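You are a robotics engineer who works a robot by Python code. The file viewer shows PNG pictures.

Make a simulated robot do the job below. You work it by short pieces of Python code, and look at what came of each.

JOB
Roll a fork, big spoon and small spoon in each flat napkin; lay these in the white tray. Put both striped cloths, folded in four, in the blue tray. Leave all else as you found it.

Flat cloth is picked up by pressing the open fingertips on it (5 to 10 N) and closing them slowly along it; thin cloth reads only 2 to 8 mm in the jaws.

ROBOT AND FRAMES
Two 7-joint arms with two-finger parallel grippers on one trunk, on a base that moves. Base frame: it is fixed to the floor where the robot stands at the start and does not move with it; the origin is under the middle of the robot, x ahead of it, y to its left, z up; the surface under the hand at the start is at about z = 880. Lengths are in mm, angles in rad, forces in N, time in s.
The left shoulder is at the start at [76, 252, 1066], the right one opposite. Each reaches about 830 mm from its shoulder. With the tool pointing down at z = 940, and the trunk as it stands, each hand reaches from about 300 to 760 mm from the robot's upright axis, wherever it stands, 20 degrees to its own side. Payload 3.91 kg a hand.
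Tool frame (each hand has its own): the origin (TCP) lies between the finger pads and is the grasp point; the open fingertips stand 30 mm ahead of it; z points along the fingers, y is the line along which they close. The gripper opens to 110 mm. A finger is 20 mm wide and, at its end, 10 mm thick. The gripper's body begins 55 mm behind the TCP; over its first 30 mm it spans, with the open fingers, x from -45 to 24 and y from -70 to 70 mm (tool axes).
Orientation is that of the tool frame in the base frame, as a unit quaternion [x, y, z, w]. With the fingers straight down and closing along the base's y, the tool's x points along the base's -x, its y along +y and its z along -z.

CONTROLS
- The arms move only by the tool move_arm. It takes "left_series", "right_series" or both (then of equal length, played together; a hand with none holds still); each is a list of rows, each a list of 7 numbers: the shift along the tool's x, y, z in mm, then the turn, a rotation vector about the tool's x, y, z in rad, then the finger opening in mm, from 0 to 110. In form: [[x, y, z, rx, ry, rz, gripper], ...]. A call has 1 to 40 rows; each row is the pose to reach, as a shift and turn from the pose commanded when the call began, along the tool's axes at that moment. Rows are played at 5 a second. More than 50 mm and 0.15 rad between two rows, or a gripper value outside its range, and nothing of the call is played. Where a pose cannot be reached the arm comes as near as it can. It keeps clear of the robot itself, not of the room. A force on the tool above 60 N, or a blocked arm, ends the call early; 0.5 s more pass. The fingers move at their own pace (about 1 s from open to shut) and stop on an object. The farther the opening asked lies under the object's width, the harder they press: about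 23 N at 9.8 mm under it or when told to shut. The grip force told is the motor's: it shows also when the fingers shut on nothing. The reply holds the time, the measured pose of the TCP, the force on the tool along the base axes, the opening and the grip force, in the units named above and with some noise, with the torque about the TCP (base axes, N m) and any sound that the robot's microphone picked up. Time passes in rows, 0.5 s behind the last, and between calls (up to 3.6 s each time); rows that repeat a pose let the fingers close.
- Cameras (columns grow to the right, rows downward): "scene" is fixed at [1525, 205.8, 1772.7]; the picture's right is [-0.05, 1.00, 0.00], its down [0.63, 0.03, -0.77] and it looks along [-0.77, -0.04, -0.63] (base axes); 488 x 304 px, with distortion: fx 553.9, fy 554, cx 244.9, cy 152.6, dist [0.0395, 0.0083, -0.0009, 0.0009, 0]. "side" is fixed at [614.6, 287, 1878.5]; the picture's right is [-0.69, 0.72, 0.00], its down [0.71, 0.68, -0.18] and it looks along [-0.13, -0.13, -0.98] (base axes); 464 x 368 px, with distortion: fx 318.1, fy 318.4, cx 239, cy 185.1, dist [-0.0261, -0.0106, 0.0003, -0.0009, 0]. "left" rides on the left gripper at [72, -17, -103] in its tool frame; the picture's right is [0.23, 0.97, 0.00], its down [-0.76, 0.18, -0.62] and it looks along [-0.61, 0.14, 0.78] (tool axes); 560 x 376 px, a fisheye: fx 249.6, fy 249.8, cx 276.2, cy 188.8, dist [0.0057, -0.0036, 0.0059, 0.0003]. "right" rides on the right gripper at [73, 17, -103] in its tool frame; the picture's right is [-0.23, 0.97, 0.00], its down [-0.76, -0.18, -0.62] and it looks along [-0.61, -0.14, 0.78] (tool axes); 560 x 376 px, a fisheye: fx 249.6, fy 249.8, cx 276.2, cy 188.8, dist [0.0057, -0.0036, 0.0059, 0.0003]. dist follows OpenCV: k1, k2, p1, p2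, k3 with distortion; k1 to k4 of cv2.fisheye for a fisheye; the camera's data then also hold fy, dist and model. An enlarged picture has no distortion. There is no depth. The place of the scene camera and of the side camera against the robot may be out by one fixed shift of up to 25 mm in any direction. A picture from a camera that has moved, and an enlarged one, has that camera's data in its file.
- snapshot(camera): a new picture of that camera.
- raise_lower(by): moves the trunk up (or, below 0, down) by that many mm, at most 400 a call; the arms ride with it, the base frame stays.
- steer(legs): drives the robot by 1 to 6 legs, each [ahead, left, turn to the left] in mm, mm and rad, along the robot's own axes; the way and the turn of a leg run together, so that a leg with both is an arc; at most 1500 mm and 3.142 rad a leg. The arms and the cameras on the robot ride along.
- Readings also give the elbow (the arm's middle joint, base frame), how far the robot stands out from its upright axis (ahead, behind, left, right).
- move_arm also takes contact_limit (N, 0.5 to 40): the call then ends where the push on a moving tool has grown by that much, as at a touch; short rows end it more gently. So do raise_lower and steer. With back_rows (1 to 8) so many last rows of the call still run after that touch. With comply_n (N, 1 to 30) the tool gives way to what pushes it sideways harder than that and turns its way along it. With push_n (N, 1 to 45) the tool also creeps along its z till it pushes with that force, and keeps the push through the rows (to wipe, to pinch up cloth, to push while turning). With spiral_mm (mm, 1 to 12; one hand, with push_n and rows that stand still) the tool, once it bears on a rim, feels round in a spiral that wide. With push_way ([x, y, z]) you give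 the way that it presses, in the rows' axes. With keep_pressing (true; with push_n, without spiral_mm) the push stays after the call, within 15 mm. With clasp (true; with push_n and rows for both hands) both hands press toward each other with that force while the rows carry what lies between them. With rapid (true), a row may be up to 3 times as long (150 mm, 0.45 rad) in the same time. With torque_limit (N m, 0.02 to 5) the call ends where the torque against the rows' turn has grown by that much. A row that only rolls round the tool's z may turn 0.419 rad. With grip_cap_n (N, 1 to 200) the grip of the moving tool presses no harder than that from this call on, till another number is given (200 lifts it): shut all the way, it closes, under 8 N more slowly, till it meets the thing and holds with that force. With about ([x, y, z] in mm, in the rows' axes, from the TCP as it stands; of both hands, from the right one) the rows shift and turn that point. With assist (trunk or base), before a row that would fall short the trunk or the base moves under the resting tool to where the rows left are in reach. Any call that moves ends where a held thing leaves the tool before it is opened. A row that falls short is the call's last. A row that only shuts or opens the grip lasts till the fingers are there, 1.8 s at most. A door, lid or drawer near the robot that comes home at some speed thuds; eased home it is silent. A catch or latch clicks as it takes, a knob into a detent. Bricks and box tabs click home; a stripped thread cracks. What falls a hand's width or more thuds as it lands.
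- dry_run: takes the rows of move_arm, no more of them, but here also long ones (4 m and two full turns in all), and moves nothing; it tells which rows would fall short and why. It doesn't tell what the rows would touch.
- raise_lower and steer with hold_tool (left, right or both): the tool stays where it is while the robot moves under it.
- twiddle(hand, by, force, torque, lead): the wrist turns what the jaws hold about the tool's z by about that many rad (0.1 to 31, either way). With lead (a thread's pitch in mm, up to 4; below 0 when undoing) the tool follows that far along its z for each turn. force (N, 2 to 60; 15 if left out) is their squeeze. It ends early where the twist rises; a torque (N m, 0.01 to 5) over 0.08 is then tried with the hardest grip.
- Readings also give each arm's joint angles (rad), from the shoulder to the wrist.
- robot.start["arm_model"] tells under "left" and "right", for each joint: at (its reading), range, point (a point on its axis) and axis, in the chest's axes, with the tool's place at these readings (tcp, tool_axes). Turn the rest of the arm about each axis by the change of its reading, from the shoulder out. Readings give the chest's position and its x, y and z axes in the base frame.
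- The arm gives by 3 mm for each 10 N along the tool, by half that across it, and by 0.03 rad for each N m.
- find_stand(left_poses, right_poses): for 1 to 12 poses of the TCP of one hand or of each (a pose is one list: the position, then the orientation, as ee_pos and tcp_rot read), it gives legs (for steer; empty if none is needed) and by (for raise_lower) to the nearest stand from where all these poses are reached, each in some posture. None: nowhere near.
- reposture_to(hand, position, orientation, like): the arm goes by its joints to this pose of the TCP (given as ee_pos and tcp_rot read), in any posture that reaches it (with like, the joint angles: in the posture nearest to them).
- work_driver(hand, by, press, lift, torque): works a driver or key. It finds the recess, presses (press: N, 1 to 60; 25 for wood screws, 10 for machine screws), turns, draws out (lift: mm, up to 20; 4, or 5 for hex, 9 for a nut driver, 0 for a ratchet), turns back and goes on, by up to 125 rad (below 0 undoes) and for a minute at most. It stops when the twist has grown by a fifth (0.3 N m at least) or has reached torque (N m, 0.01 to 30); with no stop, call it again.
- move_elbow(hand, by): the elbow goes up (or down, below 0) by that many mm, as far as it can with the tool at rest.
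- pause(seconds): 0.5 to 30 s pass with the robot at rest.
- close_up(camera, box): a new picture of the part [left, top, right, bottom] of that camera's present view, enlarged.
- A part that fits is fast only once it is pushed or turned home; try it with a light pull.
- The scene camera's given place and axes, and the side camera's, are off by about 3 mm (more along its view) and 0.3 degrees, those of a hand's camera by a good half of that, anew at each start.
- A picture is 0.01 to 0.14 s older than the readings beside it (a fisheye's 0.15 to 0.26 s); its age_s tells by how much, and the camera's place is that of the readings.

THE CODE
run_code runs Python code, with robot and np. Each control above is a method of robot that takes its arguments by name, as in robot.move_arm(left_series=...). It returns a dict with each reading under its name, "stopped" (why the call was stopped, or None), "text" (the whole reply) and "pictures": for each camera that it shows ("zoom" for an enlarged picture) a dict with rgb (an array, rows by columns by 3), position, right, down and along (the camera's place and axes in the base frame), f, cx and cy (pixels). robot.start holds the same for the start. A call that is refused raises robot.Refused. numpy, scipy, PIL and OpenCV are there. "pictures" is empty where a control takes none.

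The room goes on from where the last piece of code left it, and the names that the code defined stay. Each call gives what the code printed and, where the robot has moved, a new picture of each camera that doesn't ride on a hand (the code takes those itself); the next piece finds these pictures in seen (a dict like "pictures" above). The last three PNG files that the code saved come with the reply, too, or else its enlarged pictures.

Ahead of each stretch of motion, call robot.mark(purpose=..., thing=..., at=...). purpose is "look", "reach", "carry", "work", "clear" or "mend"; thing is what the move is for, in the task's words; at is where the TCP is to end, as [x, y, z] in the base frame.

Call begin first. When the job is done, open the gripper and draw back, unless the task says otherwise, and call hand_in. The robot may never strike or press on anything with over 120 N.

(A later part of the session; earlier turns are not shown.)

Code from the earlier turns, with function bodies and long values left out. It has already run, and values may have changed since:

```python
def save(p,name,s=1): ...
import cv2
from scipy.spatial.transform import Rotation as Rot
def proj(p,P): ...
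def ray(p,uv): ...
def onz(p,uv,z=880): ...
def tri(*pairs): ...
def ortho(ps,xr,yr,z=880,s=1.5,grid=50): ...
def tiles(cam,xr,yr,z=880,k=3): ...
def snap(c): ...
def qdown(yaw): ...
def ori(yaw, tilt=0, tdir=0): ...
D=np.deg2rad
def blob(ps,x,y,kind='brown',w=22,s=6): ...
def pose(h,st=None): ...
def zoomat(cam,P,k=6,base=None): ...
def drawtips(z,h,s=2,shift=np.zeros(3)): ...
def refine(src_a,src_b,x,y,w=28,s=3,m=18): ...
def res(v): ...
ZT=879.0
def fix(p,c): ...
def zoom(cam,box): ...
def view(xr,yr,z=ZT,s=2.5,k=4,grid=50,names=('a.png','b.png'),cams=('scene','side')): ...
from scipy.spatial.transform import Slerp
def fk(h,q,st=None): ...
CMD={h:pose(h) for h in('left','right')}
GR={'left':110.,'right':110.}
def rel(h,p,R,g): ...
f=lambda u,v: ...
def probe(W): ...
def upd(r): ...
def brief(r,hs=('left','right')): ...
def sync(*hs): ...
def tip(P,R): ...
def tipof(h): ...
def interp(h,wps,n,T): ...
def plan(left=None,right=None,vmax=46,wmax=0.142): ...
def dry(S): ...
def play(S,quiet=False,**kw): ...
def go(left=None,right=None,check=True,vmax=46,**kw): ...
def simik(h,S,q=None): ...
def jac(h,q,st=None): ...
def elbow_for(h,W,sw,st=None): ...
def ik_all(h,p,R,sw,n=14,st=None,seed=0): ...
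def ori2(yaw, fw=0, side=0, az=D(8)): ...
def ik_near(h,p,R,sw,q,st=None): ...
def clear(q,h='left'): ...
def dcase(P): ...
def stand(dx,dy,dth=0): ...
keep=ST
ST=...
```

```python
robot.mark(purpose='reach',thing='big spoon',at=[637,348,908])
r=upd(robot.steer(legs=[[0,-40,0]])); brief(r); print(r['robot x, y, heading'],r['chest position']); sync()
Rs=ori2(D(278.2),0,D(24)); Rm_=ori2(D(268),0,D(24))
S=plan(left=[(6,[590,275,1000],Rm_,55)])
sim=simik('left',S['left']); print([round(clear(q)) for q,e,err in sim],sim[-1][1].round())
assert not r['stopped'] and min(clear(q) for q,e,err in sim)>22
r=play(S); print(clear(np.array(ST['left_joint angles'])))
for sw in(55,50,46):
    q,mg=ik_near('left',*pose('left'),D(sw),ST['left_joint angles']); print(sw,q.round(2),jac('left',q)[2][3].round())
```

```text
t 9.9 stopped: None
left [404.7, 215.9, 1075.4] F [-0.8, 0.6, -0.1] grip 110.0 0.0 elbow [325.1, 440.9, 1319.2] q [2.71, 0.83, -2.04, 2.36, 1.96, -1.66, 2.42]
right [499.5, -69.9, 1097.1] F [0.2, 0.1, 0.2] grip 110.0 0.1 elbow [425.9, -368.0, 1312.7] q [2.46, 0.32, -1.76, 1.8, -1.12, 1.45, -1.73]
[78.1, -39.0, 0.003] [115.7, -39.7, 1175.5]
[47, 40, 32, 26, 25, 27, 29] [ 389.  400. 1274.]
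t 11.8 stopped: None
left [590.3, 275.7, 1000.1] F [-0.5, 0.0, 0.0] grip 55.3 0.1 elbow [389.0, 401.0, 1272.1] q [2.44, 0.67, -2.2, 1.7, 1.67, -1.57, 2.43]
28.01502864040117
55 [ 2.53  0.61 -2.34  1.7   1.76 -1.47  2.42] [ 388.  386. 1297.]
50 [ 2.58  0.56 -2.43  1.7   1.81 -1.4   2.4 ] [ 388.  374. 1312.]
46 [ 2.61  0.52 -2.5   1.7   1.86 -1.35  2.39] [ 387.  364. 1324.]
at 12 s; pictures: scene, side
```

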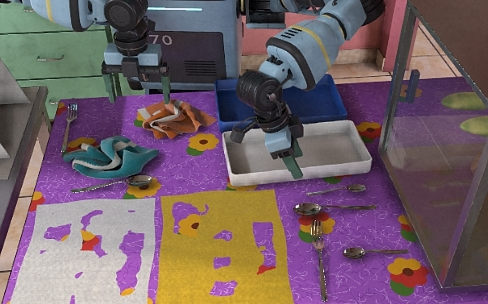

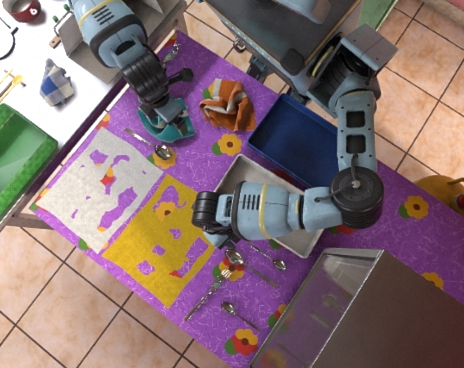

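```python
r=upd(robot.move_elbow(hand='left',by=40)); brief(r,['left'])
def safe(S,lim=18):
    if 'left' in S:
        sim=simik('left',S['left']); c=min(clear(q) for q,e,err in sim); print('case clearance',round(c),'q end',sim[-1][0].round(2))
        assert c>lim
    t=dry(S); assert 'every row is in reach' in t,t
    return S
S=safe(plan(left=[(2.5,tip([632,350,ZT+55],Rs),Rs,36),(5,tip([637.3,361,ZT+24],Rs),Rs,32)]))
r=play(S)
def handview(h,P,z=None,w=70,s=6,name='a.png',grid=10,raw=True):
    p=snap(h); z=P[2] if z is None else z
    zz=zoomat(h,P,k=2,base=p)
    o=ortho([p,zz],(P[0]-w,P[0]+w),(P[1]-w,P[1]+w),z=z,s=s,grid=grid)
    if raw:
        im=cv2.resize(p['rgb'],None,fx=o.shape[0]/376*0.75,fy=o.shape[0]/376*0.75,interpolation=cv2.INTER_CUBIC)
        im=np.vstack([im,np.zeros((o.shape[0]-im.shape[0],im.shape[1],3),np.uint8)]); o=np.hstack([o,im])
    save(o,name); return p,zz
hp=handview('left',[637,360,ZT+14],s=5)
```

```text
t 12.7 stopped: None
left [589.9, 274.8, 1000.0] F [-0.9, 0.0, 0.0] grip 55.3 0.2 elbow [387.9, 375.0, 1311.9] q [2.58, 0.56, -2.43, 1.7, 1.81, -1.4, 2.4]
case clearance 40 q end [ 2.39  0.59 -2.49  1.43  1.74 -1.28  2.38]
t 14.0 stopped: None
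left [639.0, 350.4, 930.5] F [-0.6, 0.3, -0.2] grip 32.2 0.1 elbow [397.0, 414.0, 1211.0] q [2.21, 0.72, -2.14, 1.42, 1.51, -1.49, 2.39]
at 14 s; pictures: scene, side, a.png
```

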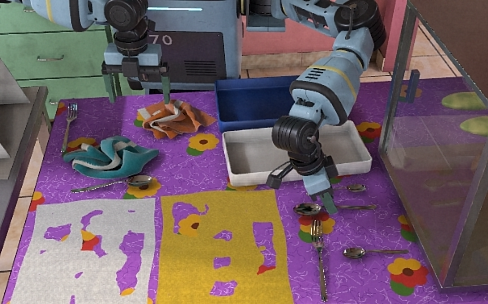

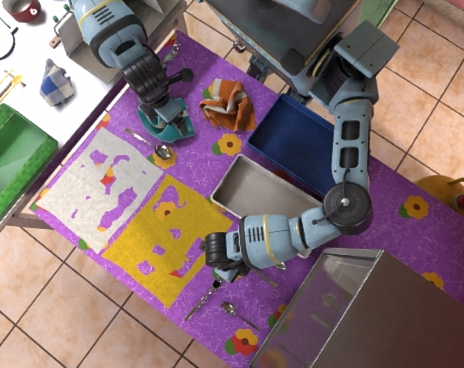

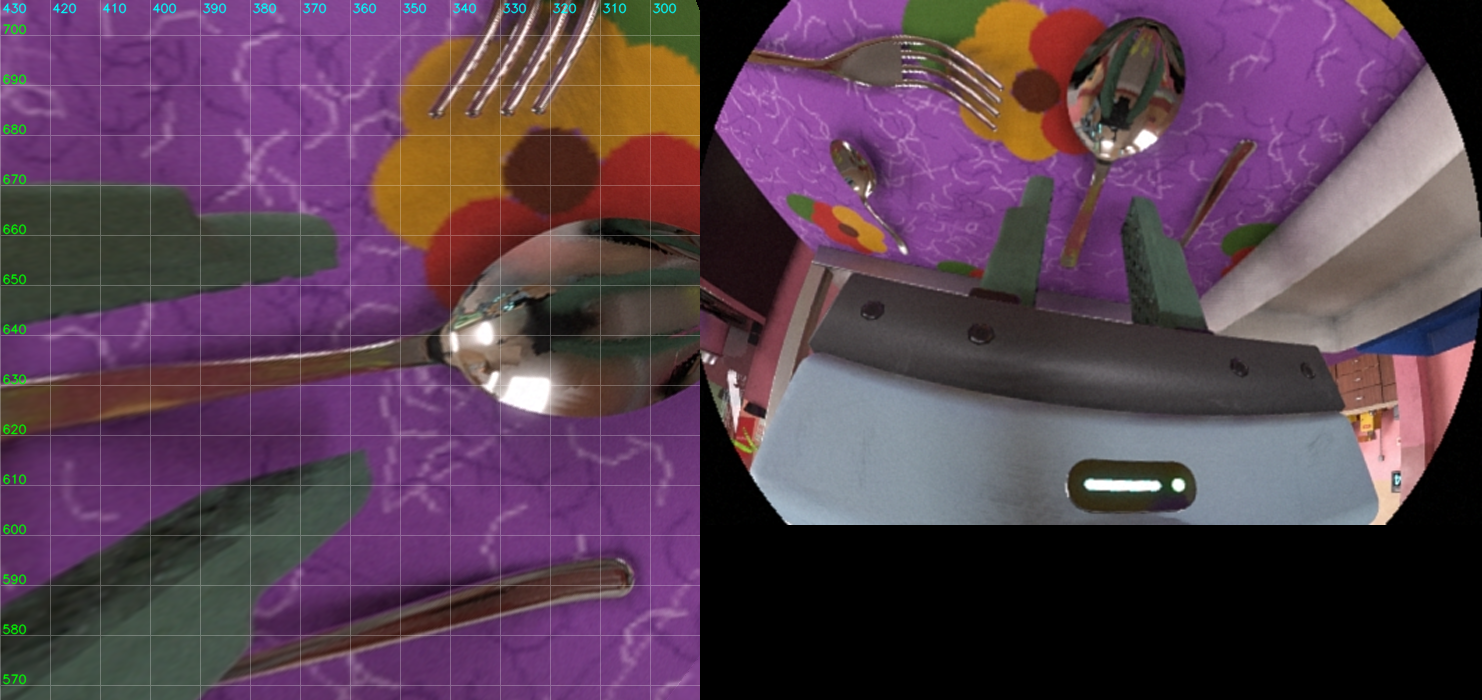

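```python
def touch(h,Ptip,R,g,lim=3,back=2.0,then=None,step=5,over=8):
    p0,R0=CMD[h]; p1=tip(Ptip,R); n=max(1,int(np.ceil(np.linalg.norm(p1-p0)/step)))
    sl=Slerp([0,1],Rot.concatenate([R0,R])); s=[(p0+(p1-p0)*k/n,sl(k/n),g) for k in range(1,n+1)]
    for k in range(1,int(over/4)+1): s.append((p1-[0,0,4*k],R,g))
    e=s[-1][0]; b=[]
    if back: b.append((e+[0,0,back],R,g))
    if then is not None: b+=[(e+[0,0,back],R,then)]*2
    kw=dict(contact_limit=lim)
    if b: kw['back_rows']=len(b)
    r=upd(robot.move_arm(**{h+'_series':[rel(h,*x) for x in s+b]},**kw))
    CMD[h]=(pose(h)[0],R); GR[h]=g if then is None else then
    brief(r,[h]); print('tip',tipof(h).round(1)); return r
r=touch('left',[634.7,359,ZT+4],Rs,32,then=0)
print(r['text'][:200])
hp=handview('left',[637,360,ZT+14],s=5)
```

```text
t 16.8 stopped: None
left [636.5, 347.2, 915.3] F [-0.5, 0.2, 0.1] grip 5.6 23.4 elbow [398.9, 413.0, 1203.0] q [2.18, 0.72, -2.13, 1.43, 1.49, -1.47, 2.41]
tip [634.8 359.4 887.9]
time_s: 16.8
left_ee_pos: [636.5, 347.2, 915.3]
left_tcp_rot: [0.738, -0.641, -0.158, -0.138]
left_wrist_force: [-0.5, 0.2, 0.1]
left_torque: [-0.05, -0.05, -0.04]
left_grip_width: 5.6
left_grasp_forc
at 17 s; pictures: scene, side, a.png
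```

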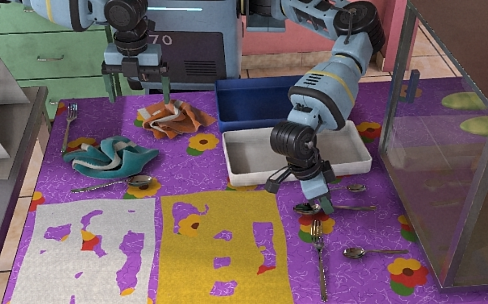

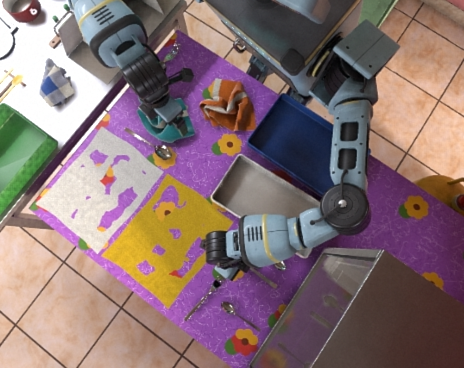

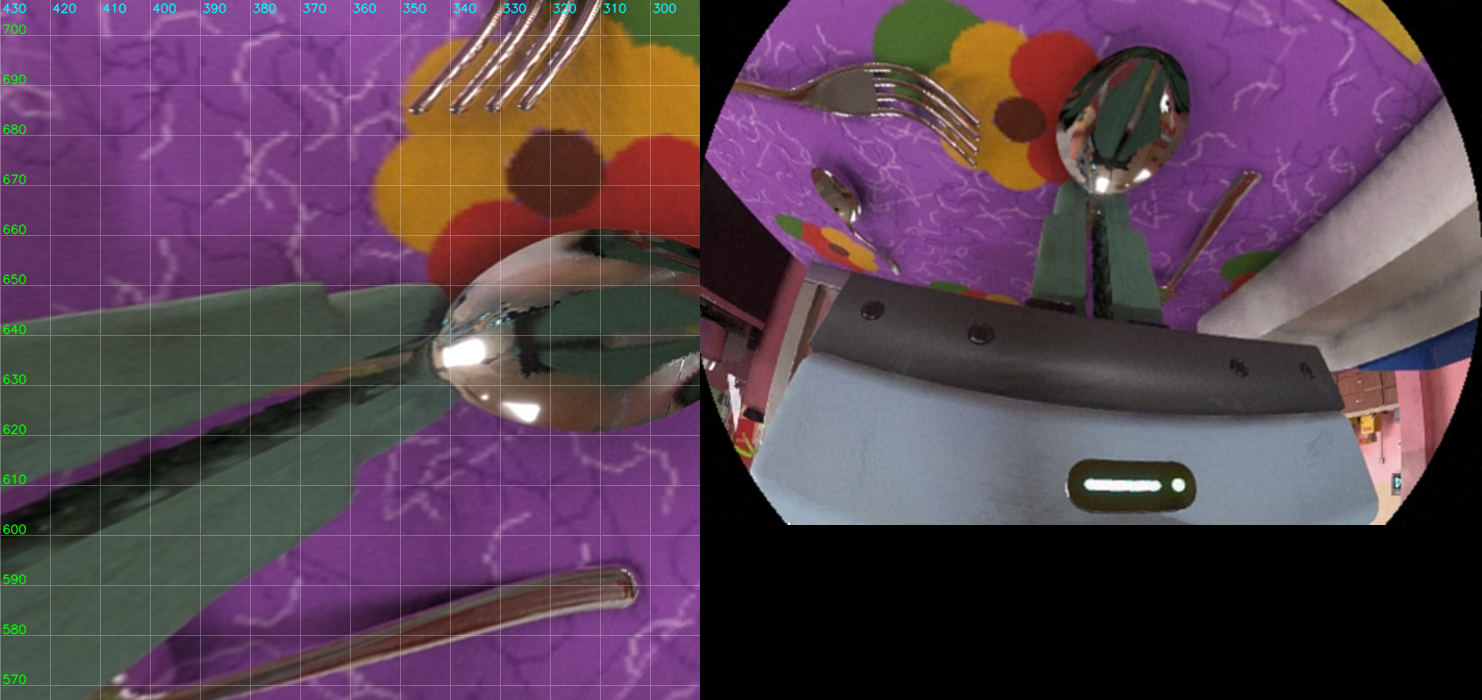

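```python
print([l for l in r['text'].split('\n') if ':' not in l or 'touch' in l or 'sound' in l], [k for k in r if k not in robot.start])
U=np.array([np.cos(D(8)),np.sin(D(8)),0]); V=np.array([-np.sin(D(8)),np.cos(D(8)),0]); Z=np.array([0,0,1.])
YC=np.array([685,120,ZT])   # cutlery line centre on the yellow napkin
P=YC-10*V
robot.mark(purpose='carry',thing='big spoon',at=tip(P+Z*9,Rs).round().tolist())
t0=tipof('left')
S=plan(left=[(2,tip(t0+[2,-12,38],Rs),Rs,0),(6.5,tip(P+V*40+Z*48,Rs),Rs,0),(9,tip(P+Z*19,Rs),Rs,0)])
assert 'every' in dry(S)
r=play(S)
r=touch('left',P+Z*8,Rs,0,lim=2,back=0.5,then=24,over=4)
print([l for l in r['text'].split('\n') if ':' not in l or 'touch' in l or 'sound' in l], [k for k in r if k not in robot.start])
hp=handview('left',P+Z*12,s=3.5,w=100)
```

```text
['a touch in row 6; it went on from row 8'] ["left joints allow a turn about the tool's z of", 'a touch in row 6; it went on from row 8']
t 19.7 stopped: None
left [688.4, 98.5, 925.1] F [-0.6, -0.1, -0.6] grip 5.6 23.4 elbow [466.9, 211.0, 1175.9] q [2.04, 0.08, -1.99, 0.91, 1.63, -1.62, 2.52]
t 22.0 stopped: None
left [688.2, 98.7, 914.1] F [-0.6, 0.2, -0.1] grip 23.6 0.0 elbow [468.0, 210.1, 1169.0] q [2.02, 0.07, -1.99, 0.9, 1.62, -1.61, 2.52]
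tip [686.4 110.7 886.7]
['a touch in row 5; it went on from row 6'] ["left joints allow a turn about the tool's z of", 'a touch in row 5; it went on from row 6']
at 22 s; pictures: scene, side, a.png
```

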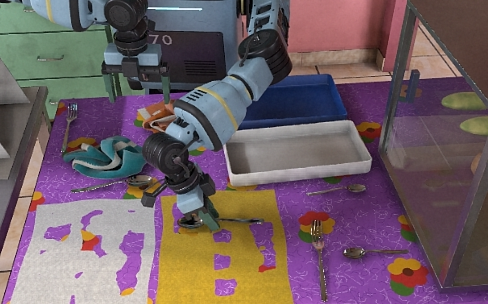

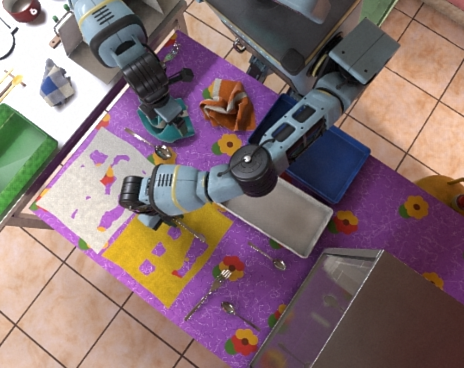

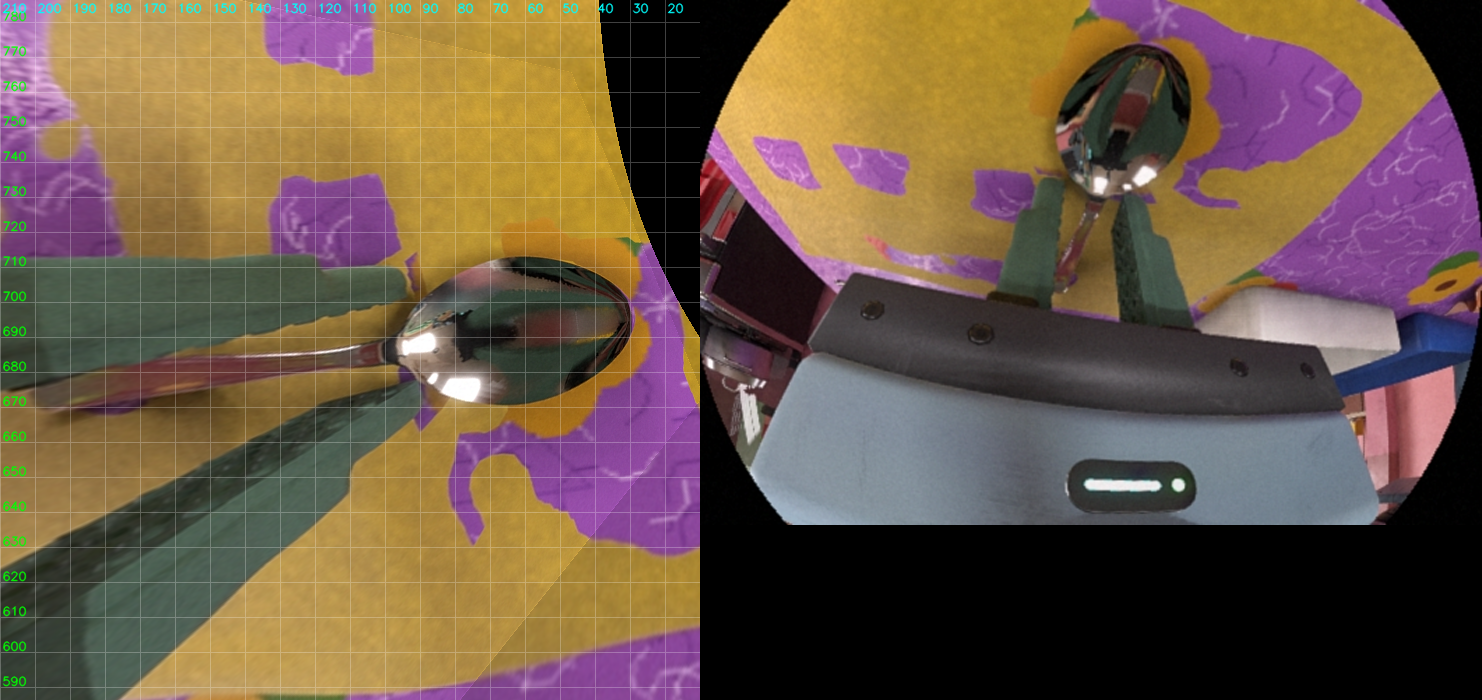

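```python
def pref(h,p,R,q=None):
    q=np.array(q if q is not None else ST[h+'_joint angles']); best=None
    for sw in(50,56,62,68,74,80):
        q2,mg=ik_near(h,p,R,D(sw),q)
        if q2 is not None and mg>-1 and (best is None or abs(q2[2]+2.08)<abs(best[2]+2.08)): best=q2
    return best
def safe(S,lim=10):
    if 'left' in S:
        q=None; cs=[]
        for p,R,g in S['left'][::2]+S['left'][-1:]:
            q=pref('left',p,R,q); cs.append(round(clear(q)))
        print('case clearance',cs); assert min(cs)>lim
    t=dry(S); assert 'every row is in reach' in t,t
    return S
Rfk=ori(D(181.6),D(16),D(1.6)); PF=np.array([783,328.3,ZT])
Rb2=ori(D(101)); PB2=np.array([575.5,-135,ZT])
t0=tipof('left')
robot.mark(purpose='reach',thing='fork (left hand) and big spoon (right hand)',at=tip(PF+Z*8,Rfk).round().tolist())
S=safe(plan(left=[(2,tip(t0+[0,-8,42],Rs),Rs,26),(9,tip([745,255,ZT+75],ori2(D(222),D(12),D(10))),ori2(D(222),D(12),D(10)),32),(13,tip(PF+Z*42,Rfk),Rfk,32),(15,tip(PF+Z*22,Rfk),Rfk,32)],
            right=[(4,[505,-95,1085],ori(D(165)),100),(12,tip(PB2+Z*55,Rb2),Rb2,30),(15,tip(PB2+Z*24,Rb2),Rb2,26)]))
r=play(S)
hp=handview('left',PF+Z*11,s=5); hp2=handview('right',PB2+Z*14,s=5,name='b.png')
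```

```text
case clearance [217, 219, 213, 194, 165, 134, 105, 84, 67, 47, 43, 48, 49, 50]
t 27.5 stopped: None
left [774.6, 327.8, 929.8] F [-0.2, 0.2, 0.0] grip 32.6 0.0 elbow [422.0, 380.3, 1165.0] q [1.99, 0.61, -1.82, 0.91, 1.63, -1.12, 0.34]
right [575.7, -134.9, 932.7] F [0.3, -0.2, -0.2] grip 26.5 0.1 elbow [445.2, -383.0, 1251.0] q [2.29, 0.36, -2.12, 1.69, -1.31, 1.12, -0.57]
at 28 s; pictures: scene, side, a.png, b.png
```

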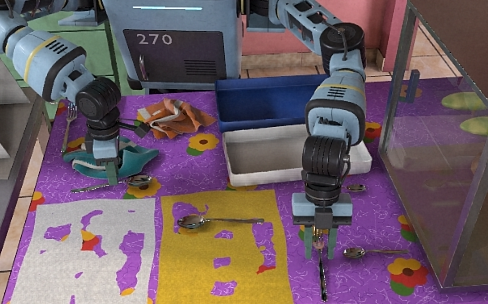

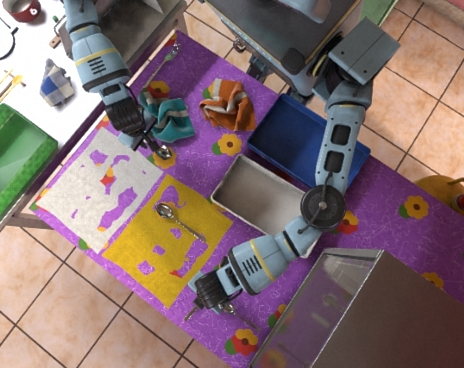

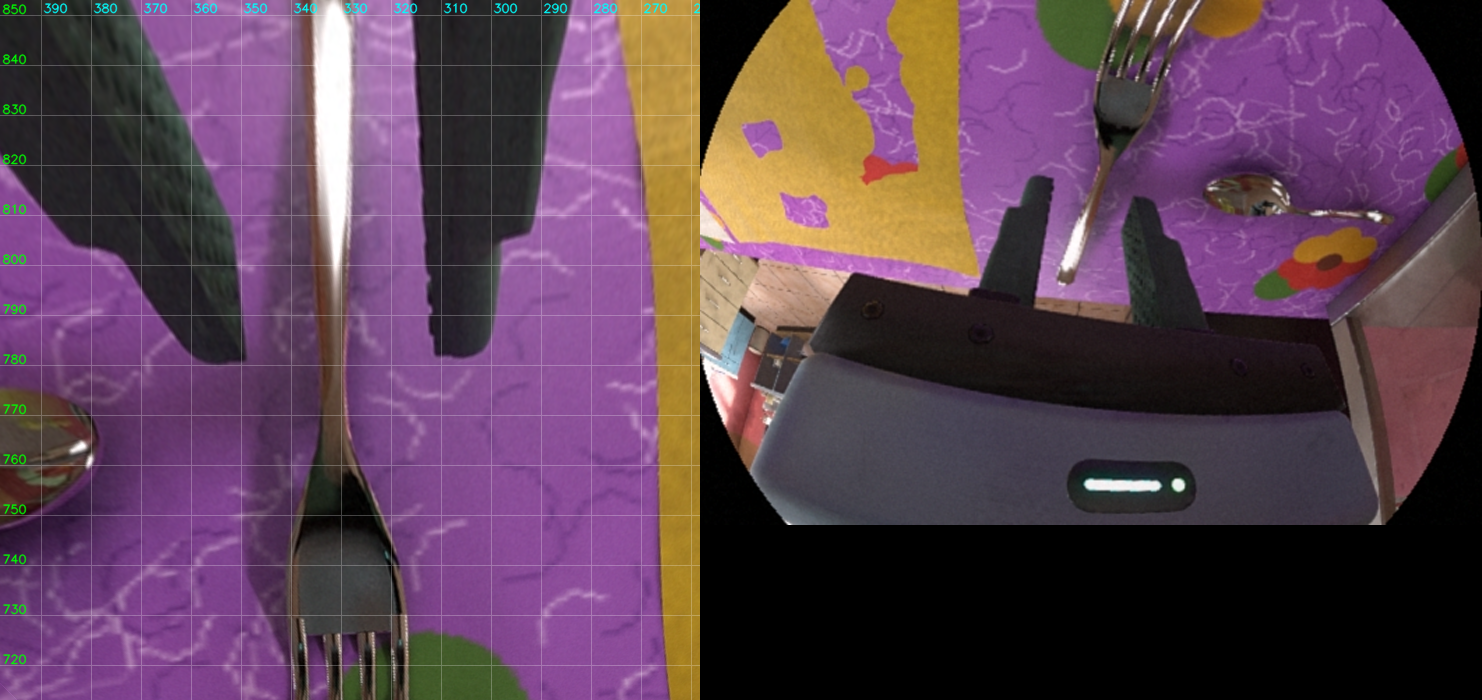

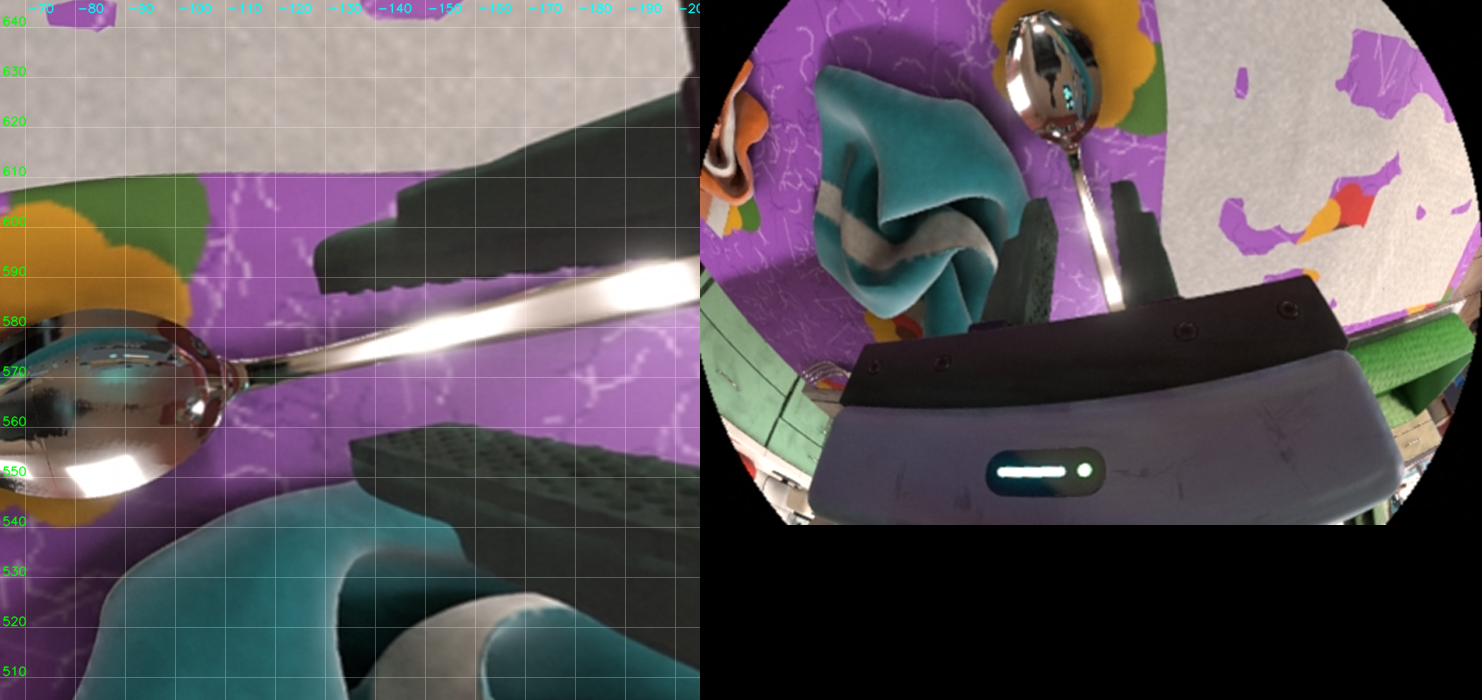

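```python
def tmsg(r): print([k for k in r if k not in robot.start and 'allow' not in k])
r=touch('left',[783,331.3,ZT+4],Rfk,32,back=2.0,then=0); tmsg(r)
r=touch('right',[574.5,-134,ZT+1],Rb2,26,back=3.0,then=0); tmsg(r)
hp=handview('left',PF+Z*11,s=4); hp2=handview('right',PB2+Z*14,s=4,name='b.png')
V4=view((590,980),(-330,290),s=2,k=4,grid=20,names=('c.png',),cams=('side',))
```

```text
t 30.2 stopped: None
left [774.1, 330.4, 916.0] F [-0.3, 0.0, 0.2] grip 6.7 23.2 elbow [422.0, 378.9, 1156.0] q [1.96, 0.61, -1.81, 0.89, 1.62, -1.1, 0.33]
tip [782.5 330.8 887.2]
['a touch in row 6; it went on from row 7']
t 33.1 stopped: None
right [574.7, -134.1, 906.3] F [0.3, 0.1, -0.3] grip 5.8 23.0 elbow [449.9, -379.1, 1235.0] q [2.24, 0.34, -2.14, 1.67, -1.35, 1.08, -0.56]
tip [ 574.6 -134.1  876.3]
['a touch in row 8; it went on from row 9']
at 33 s; pictures: scene, side, a.png, b.png, c.png
```

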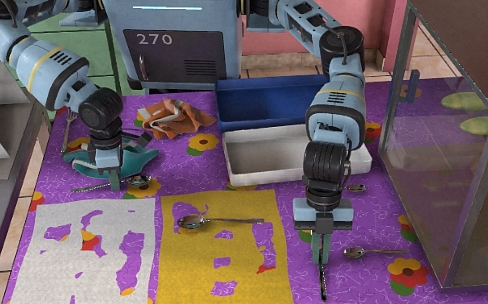

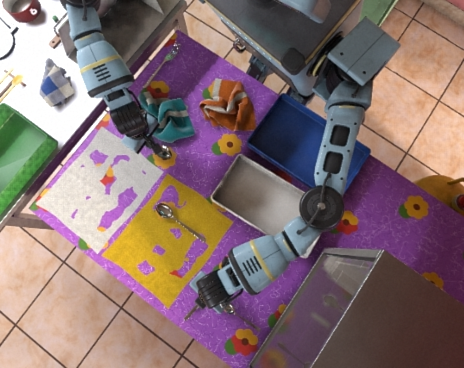

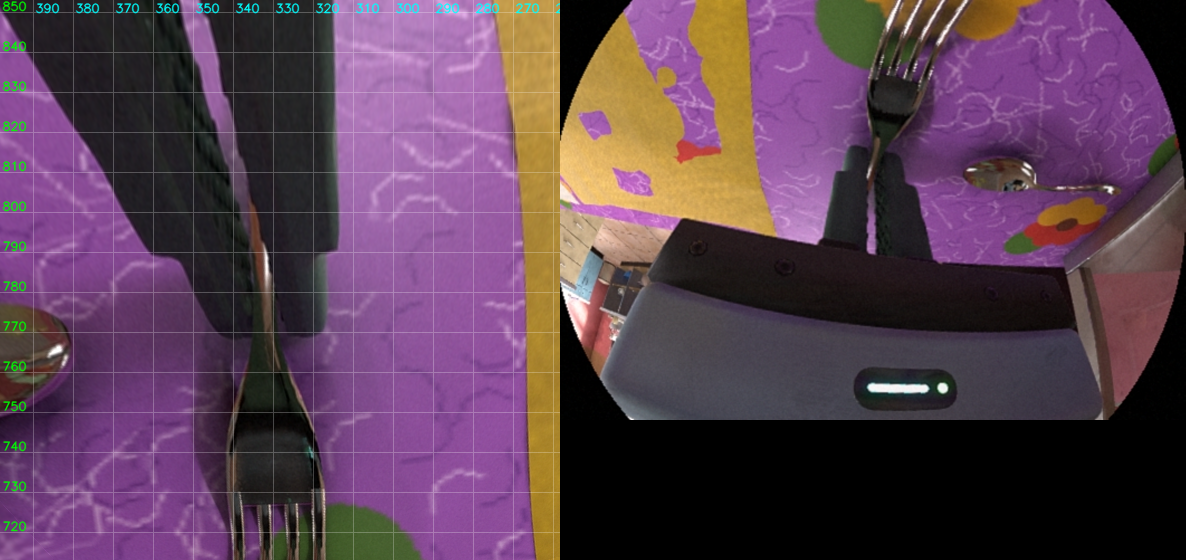

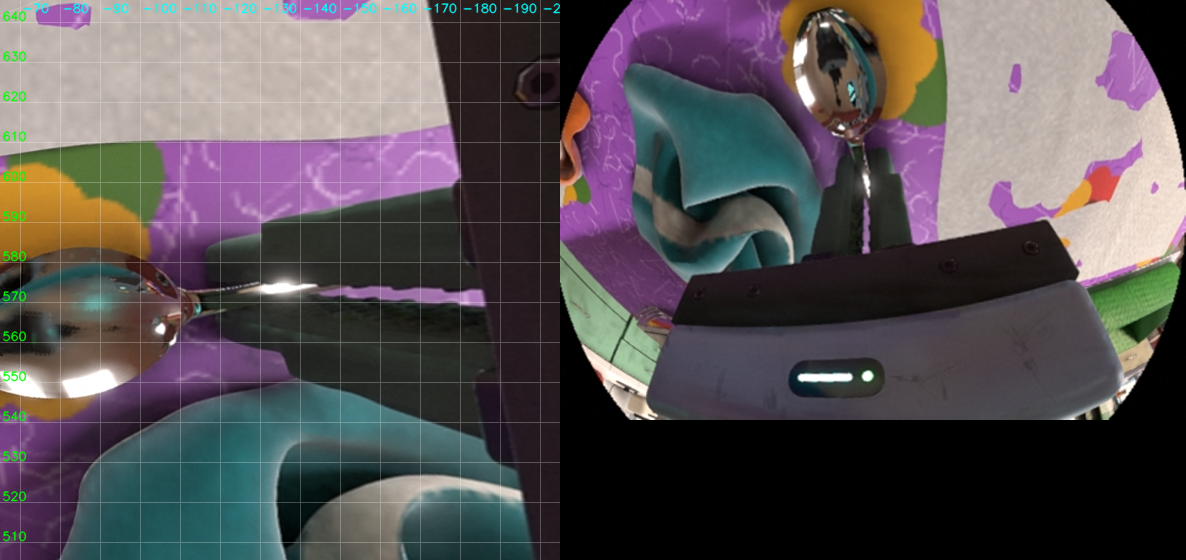

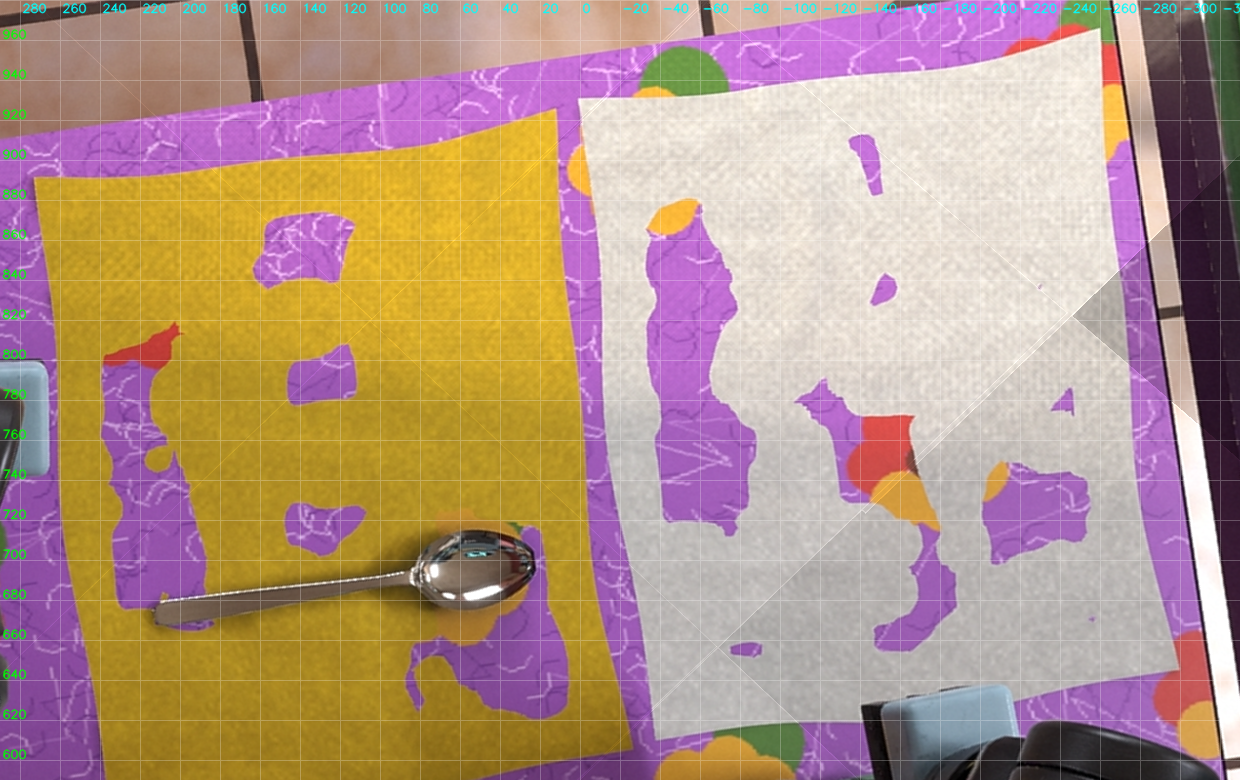

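```python
DZ={'left':3.5,'right':-5.5}
WC=np.array([721,-155,ZT]); Rw=ori(D(98)); P=WC+10*V
robot.mark(purpose='carry',thing='big spoon',at=tip(P,Rw).round().tolist())
t0=tipof('right')
r=play(safe(plan(right=[(2,tip(t0+[10,0,32],Rb2),Rb2,0),(5,tip(P-U*25+Z*36,Rw),Rw,0),(7,tip(P+Z*8,Rw),Rw,0)])))
r=touch('right',P-Z*3,Rw,0,lim=2,back=0.5,then=24,over=8); tmsg(r)
V5=view((230,480),(-380,-240),s=4,k=6,grid=20,names=('a.png','b.png'))
```

```text
t 35.2 stopped: None
right [719.2, -144.9, 917.1] F [0.0, 0.4, -0.5] grip 5.8 22.6 elbow [468.0, -308.1, 1182.0] q [2.06, 0.13, -2.02, 0.87, -1.22, 1.29, -1.04]
t 37.6 stopped: None
right [719.8, -145.3, 906.0] F [0.4, -0.1, 0.2] grip 23.6 0.2 elbow [468.0, -306.2, 1174.9] q [2.04, 0.13, -2.02, 0.85, -1.23, 1.28, -1.04]
tip [ 719.9 -145.3  876. ]
['a touch in row 5; it went on from row 6']
at 38 s; pictures: scene, side, a.png, b.png
```

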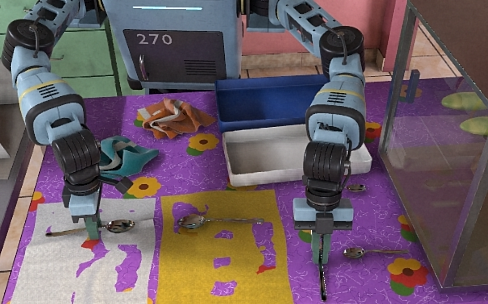

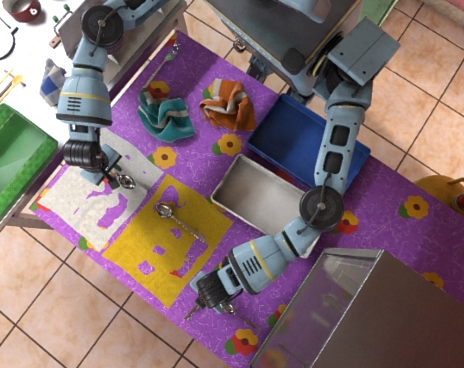

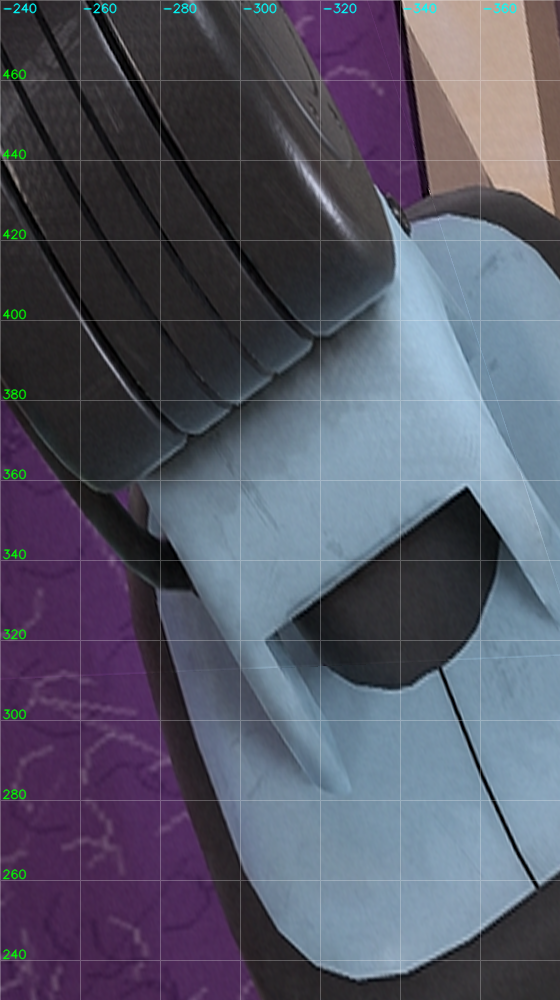

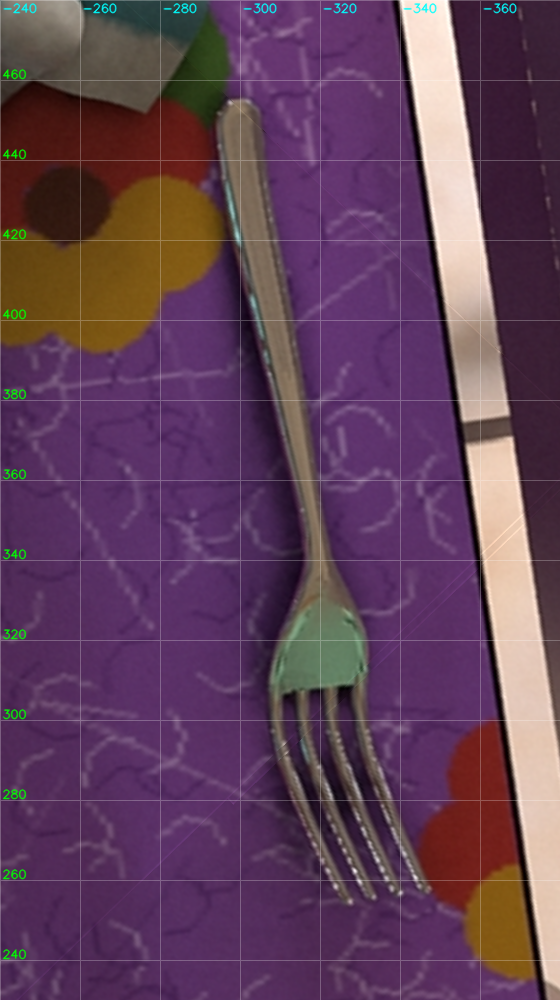

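```python
za=zoom('scene',[0,40,122,200]); zb=zoom('side',[40,0,190,120])
save(za,'a.png',2); save(zb,'b.png',2)
save(ortho([robot.start['pictures']['side']],(100,800),(-800,-300),s=1.6),'c.png')
```

```text
at 38 s; pictures: a.png, b.png, c.png
```

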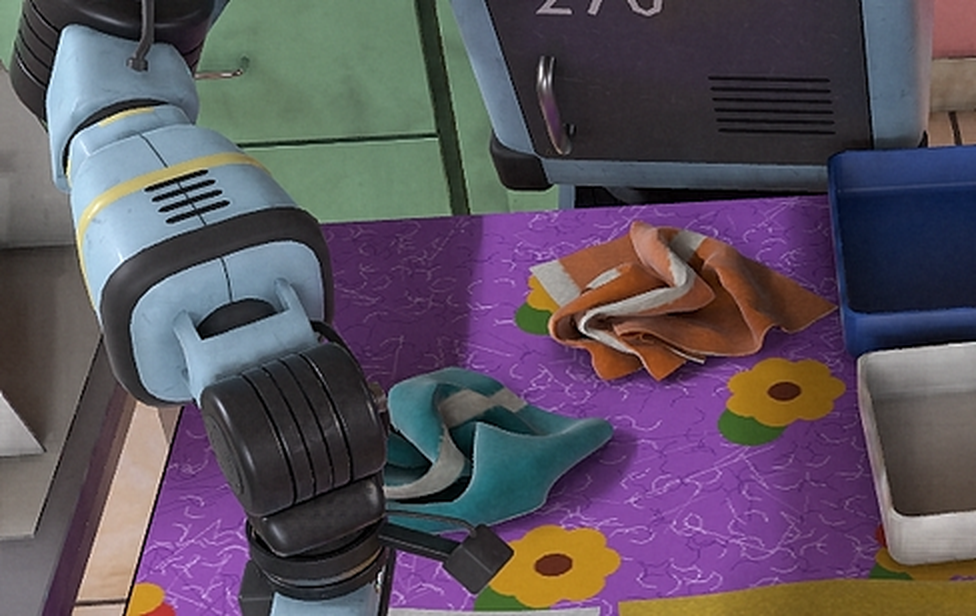

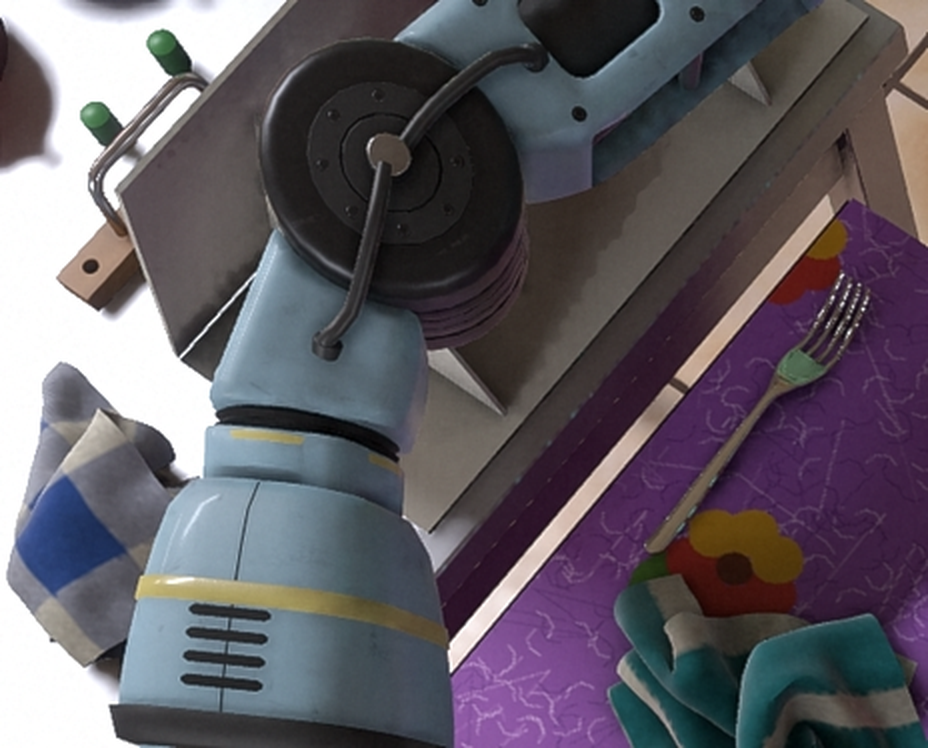

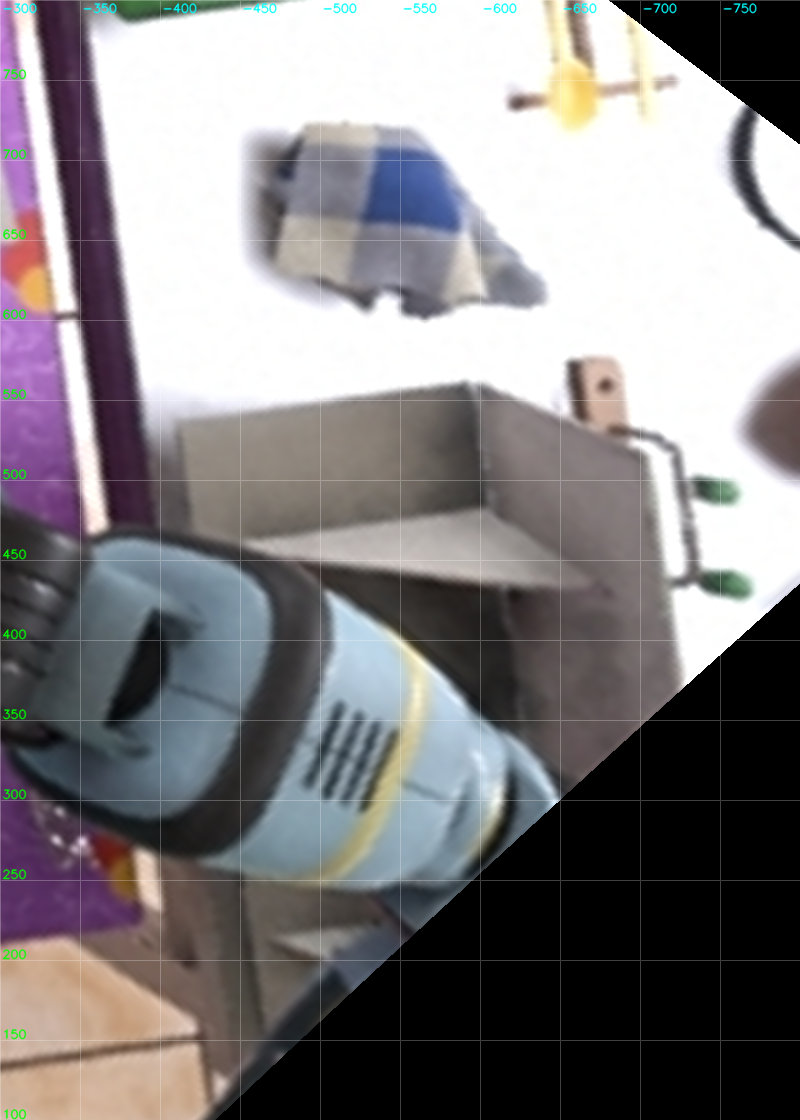

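```python
Rf2=ori(D(187.7),D(15),D(187.7)); PF2=np.array([359,-311.4,ZT])
Rfp=Rot.from_rotvec([0,0,D(98-1.6)])*Rfk; P=np.array([685.6,116,ZT])
robot.mark(purpose='carry',thing='fork (left hand); the right hand reaches for the other fork',at=tip(P+Z*20,Rfp).round().tolist())
tl=tipof('left'); tr=tipof('right'); Rmid=Rot.from_rotvec([0,0,D(55)])*Rfk
S=safe(plan(left=[(2.5,tip(tl+[-3,-6,42],Rfk),Rfk,0),(9,tip([725,205,ZT+70],Rmid),Rmid,0),(14,tip(P+Z*50,Rfp),Rfp,0),(16,tip(P+Z*32,Rfp),Rfp,0)],
            right=[(2,tip(tr+[-2,0,42],Rw),Rw,26),(8,tip([530,-250,ZT+100],ori(D(140),D(7),D(140))),ori(D(140),D(7),D(140)),30),(13.5,tip(PF2+[10,0,45],Rf2),Rf2,30),(16,tip(PF2+Z*17,Rf2),Rf2,30)]))
r=play(S)
hp=handview('left',P+Z*14-V*25,s=4.5,w=85); hp2=handview('right',PF2+Z*6,s=5,name='b.png')
save(zoomat('scene',P+Z*20,k=4),'c.png',2)
```

```text
case clearance [49, 41, 40, 42, 51, 75, 96, 118, 145, 168, 177, 179, 179]
t 42.9 stopped: None
left [687.5, 107.8, 939.0] F [-0.4, 0.3, -0.2] grip 6.7 23.0 elbow [465.1, 252.1, 1183.8] q [2.05, 0.2, -1.89, 1.05, 1.62, -1.57, 2.54]
right [366.4, -309.3, 925.7] F [0.2, 0.0, 0.0] grip 29.7 0.1 elbow [304.0, -578.0, 1196.1] q [2.22, 1.11, -2.08, 2.4, -1.47, 1.41, -2.04]
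at 43 s; pictures: scene, side, a.png, b.png, c.png
```

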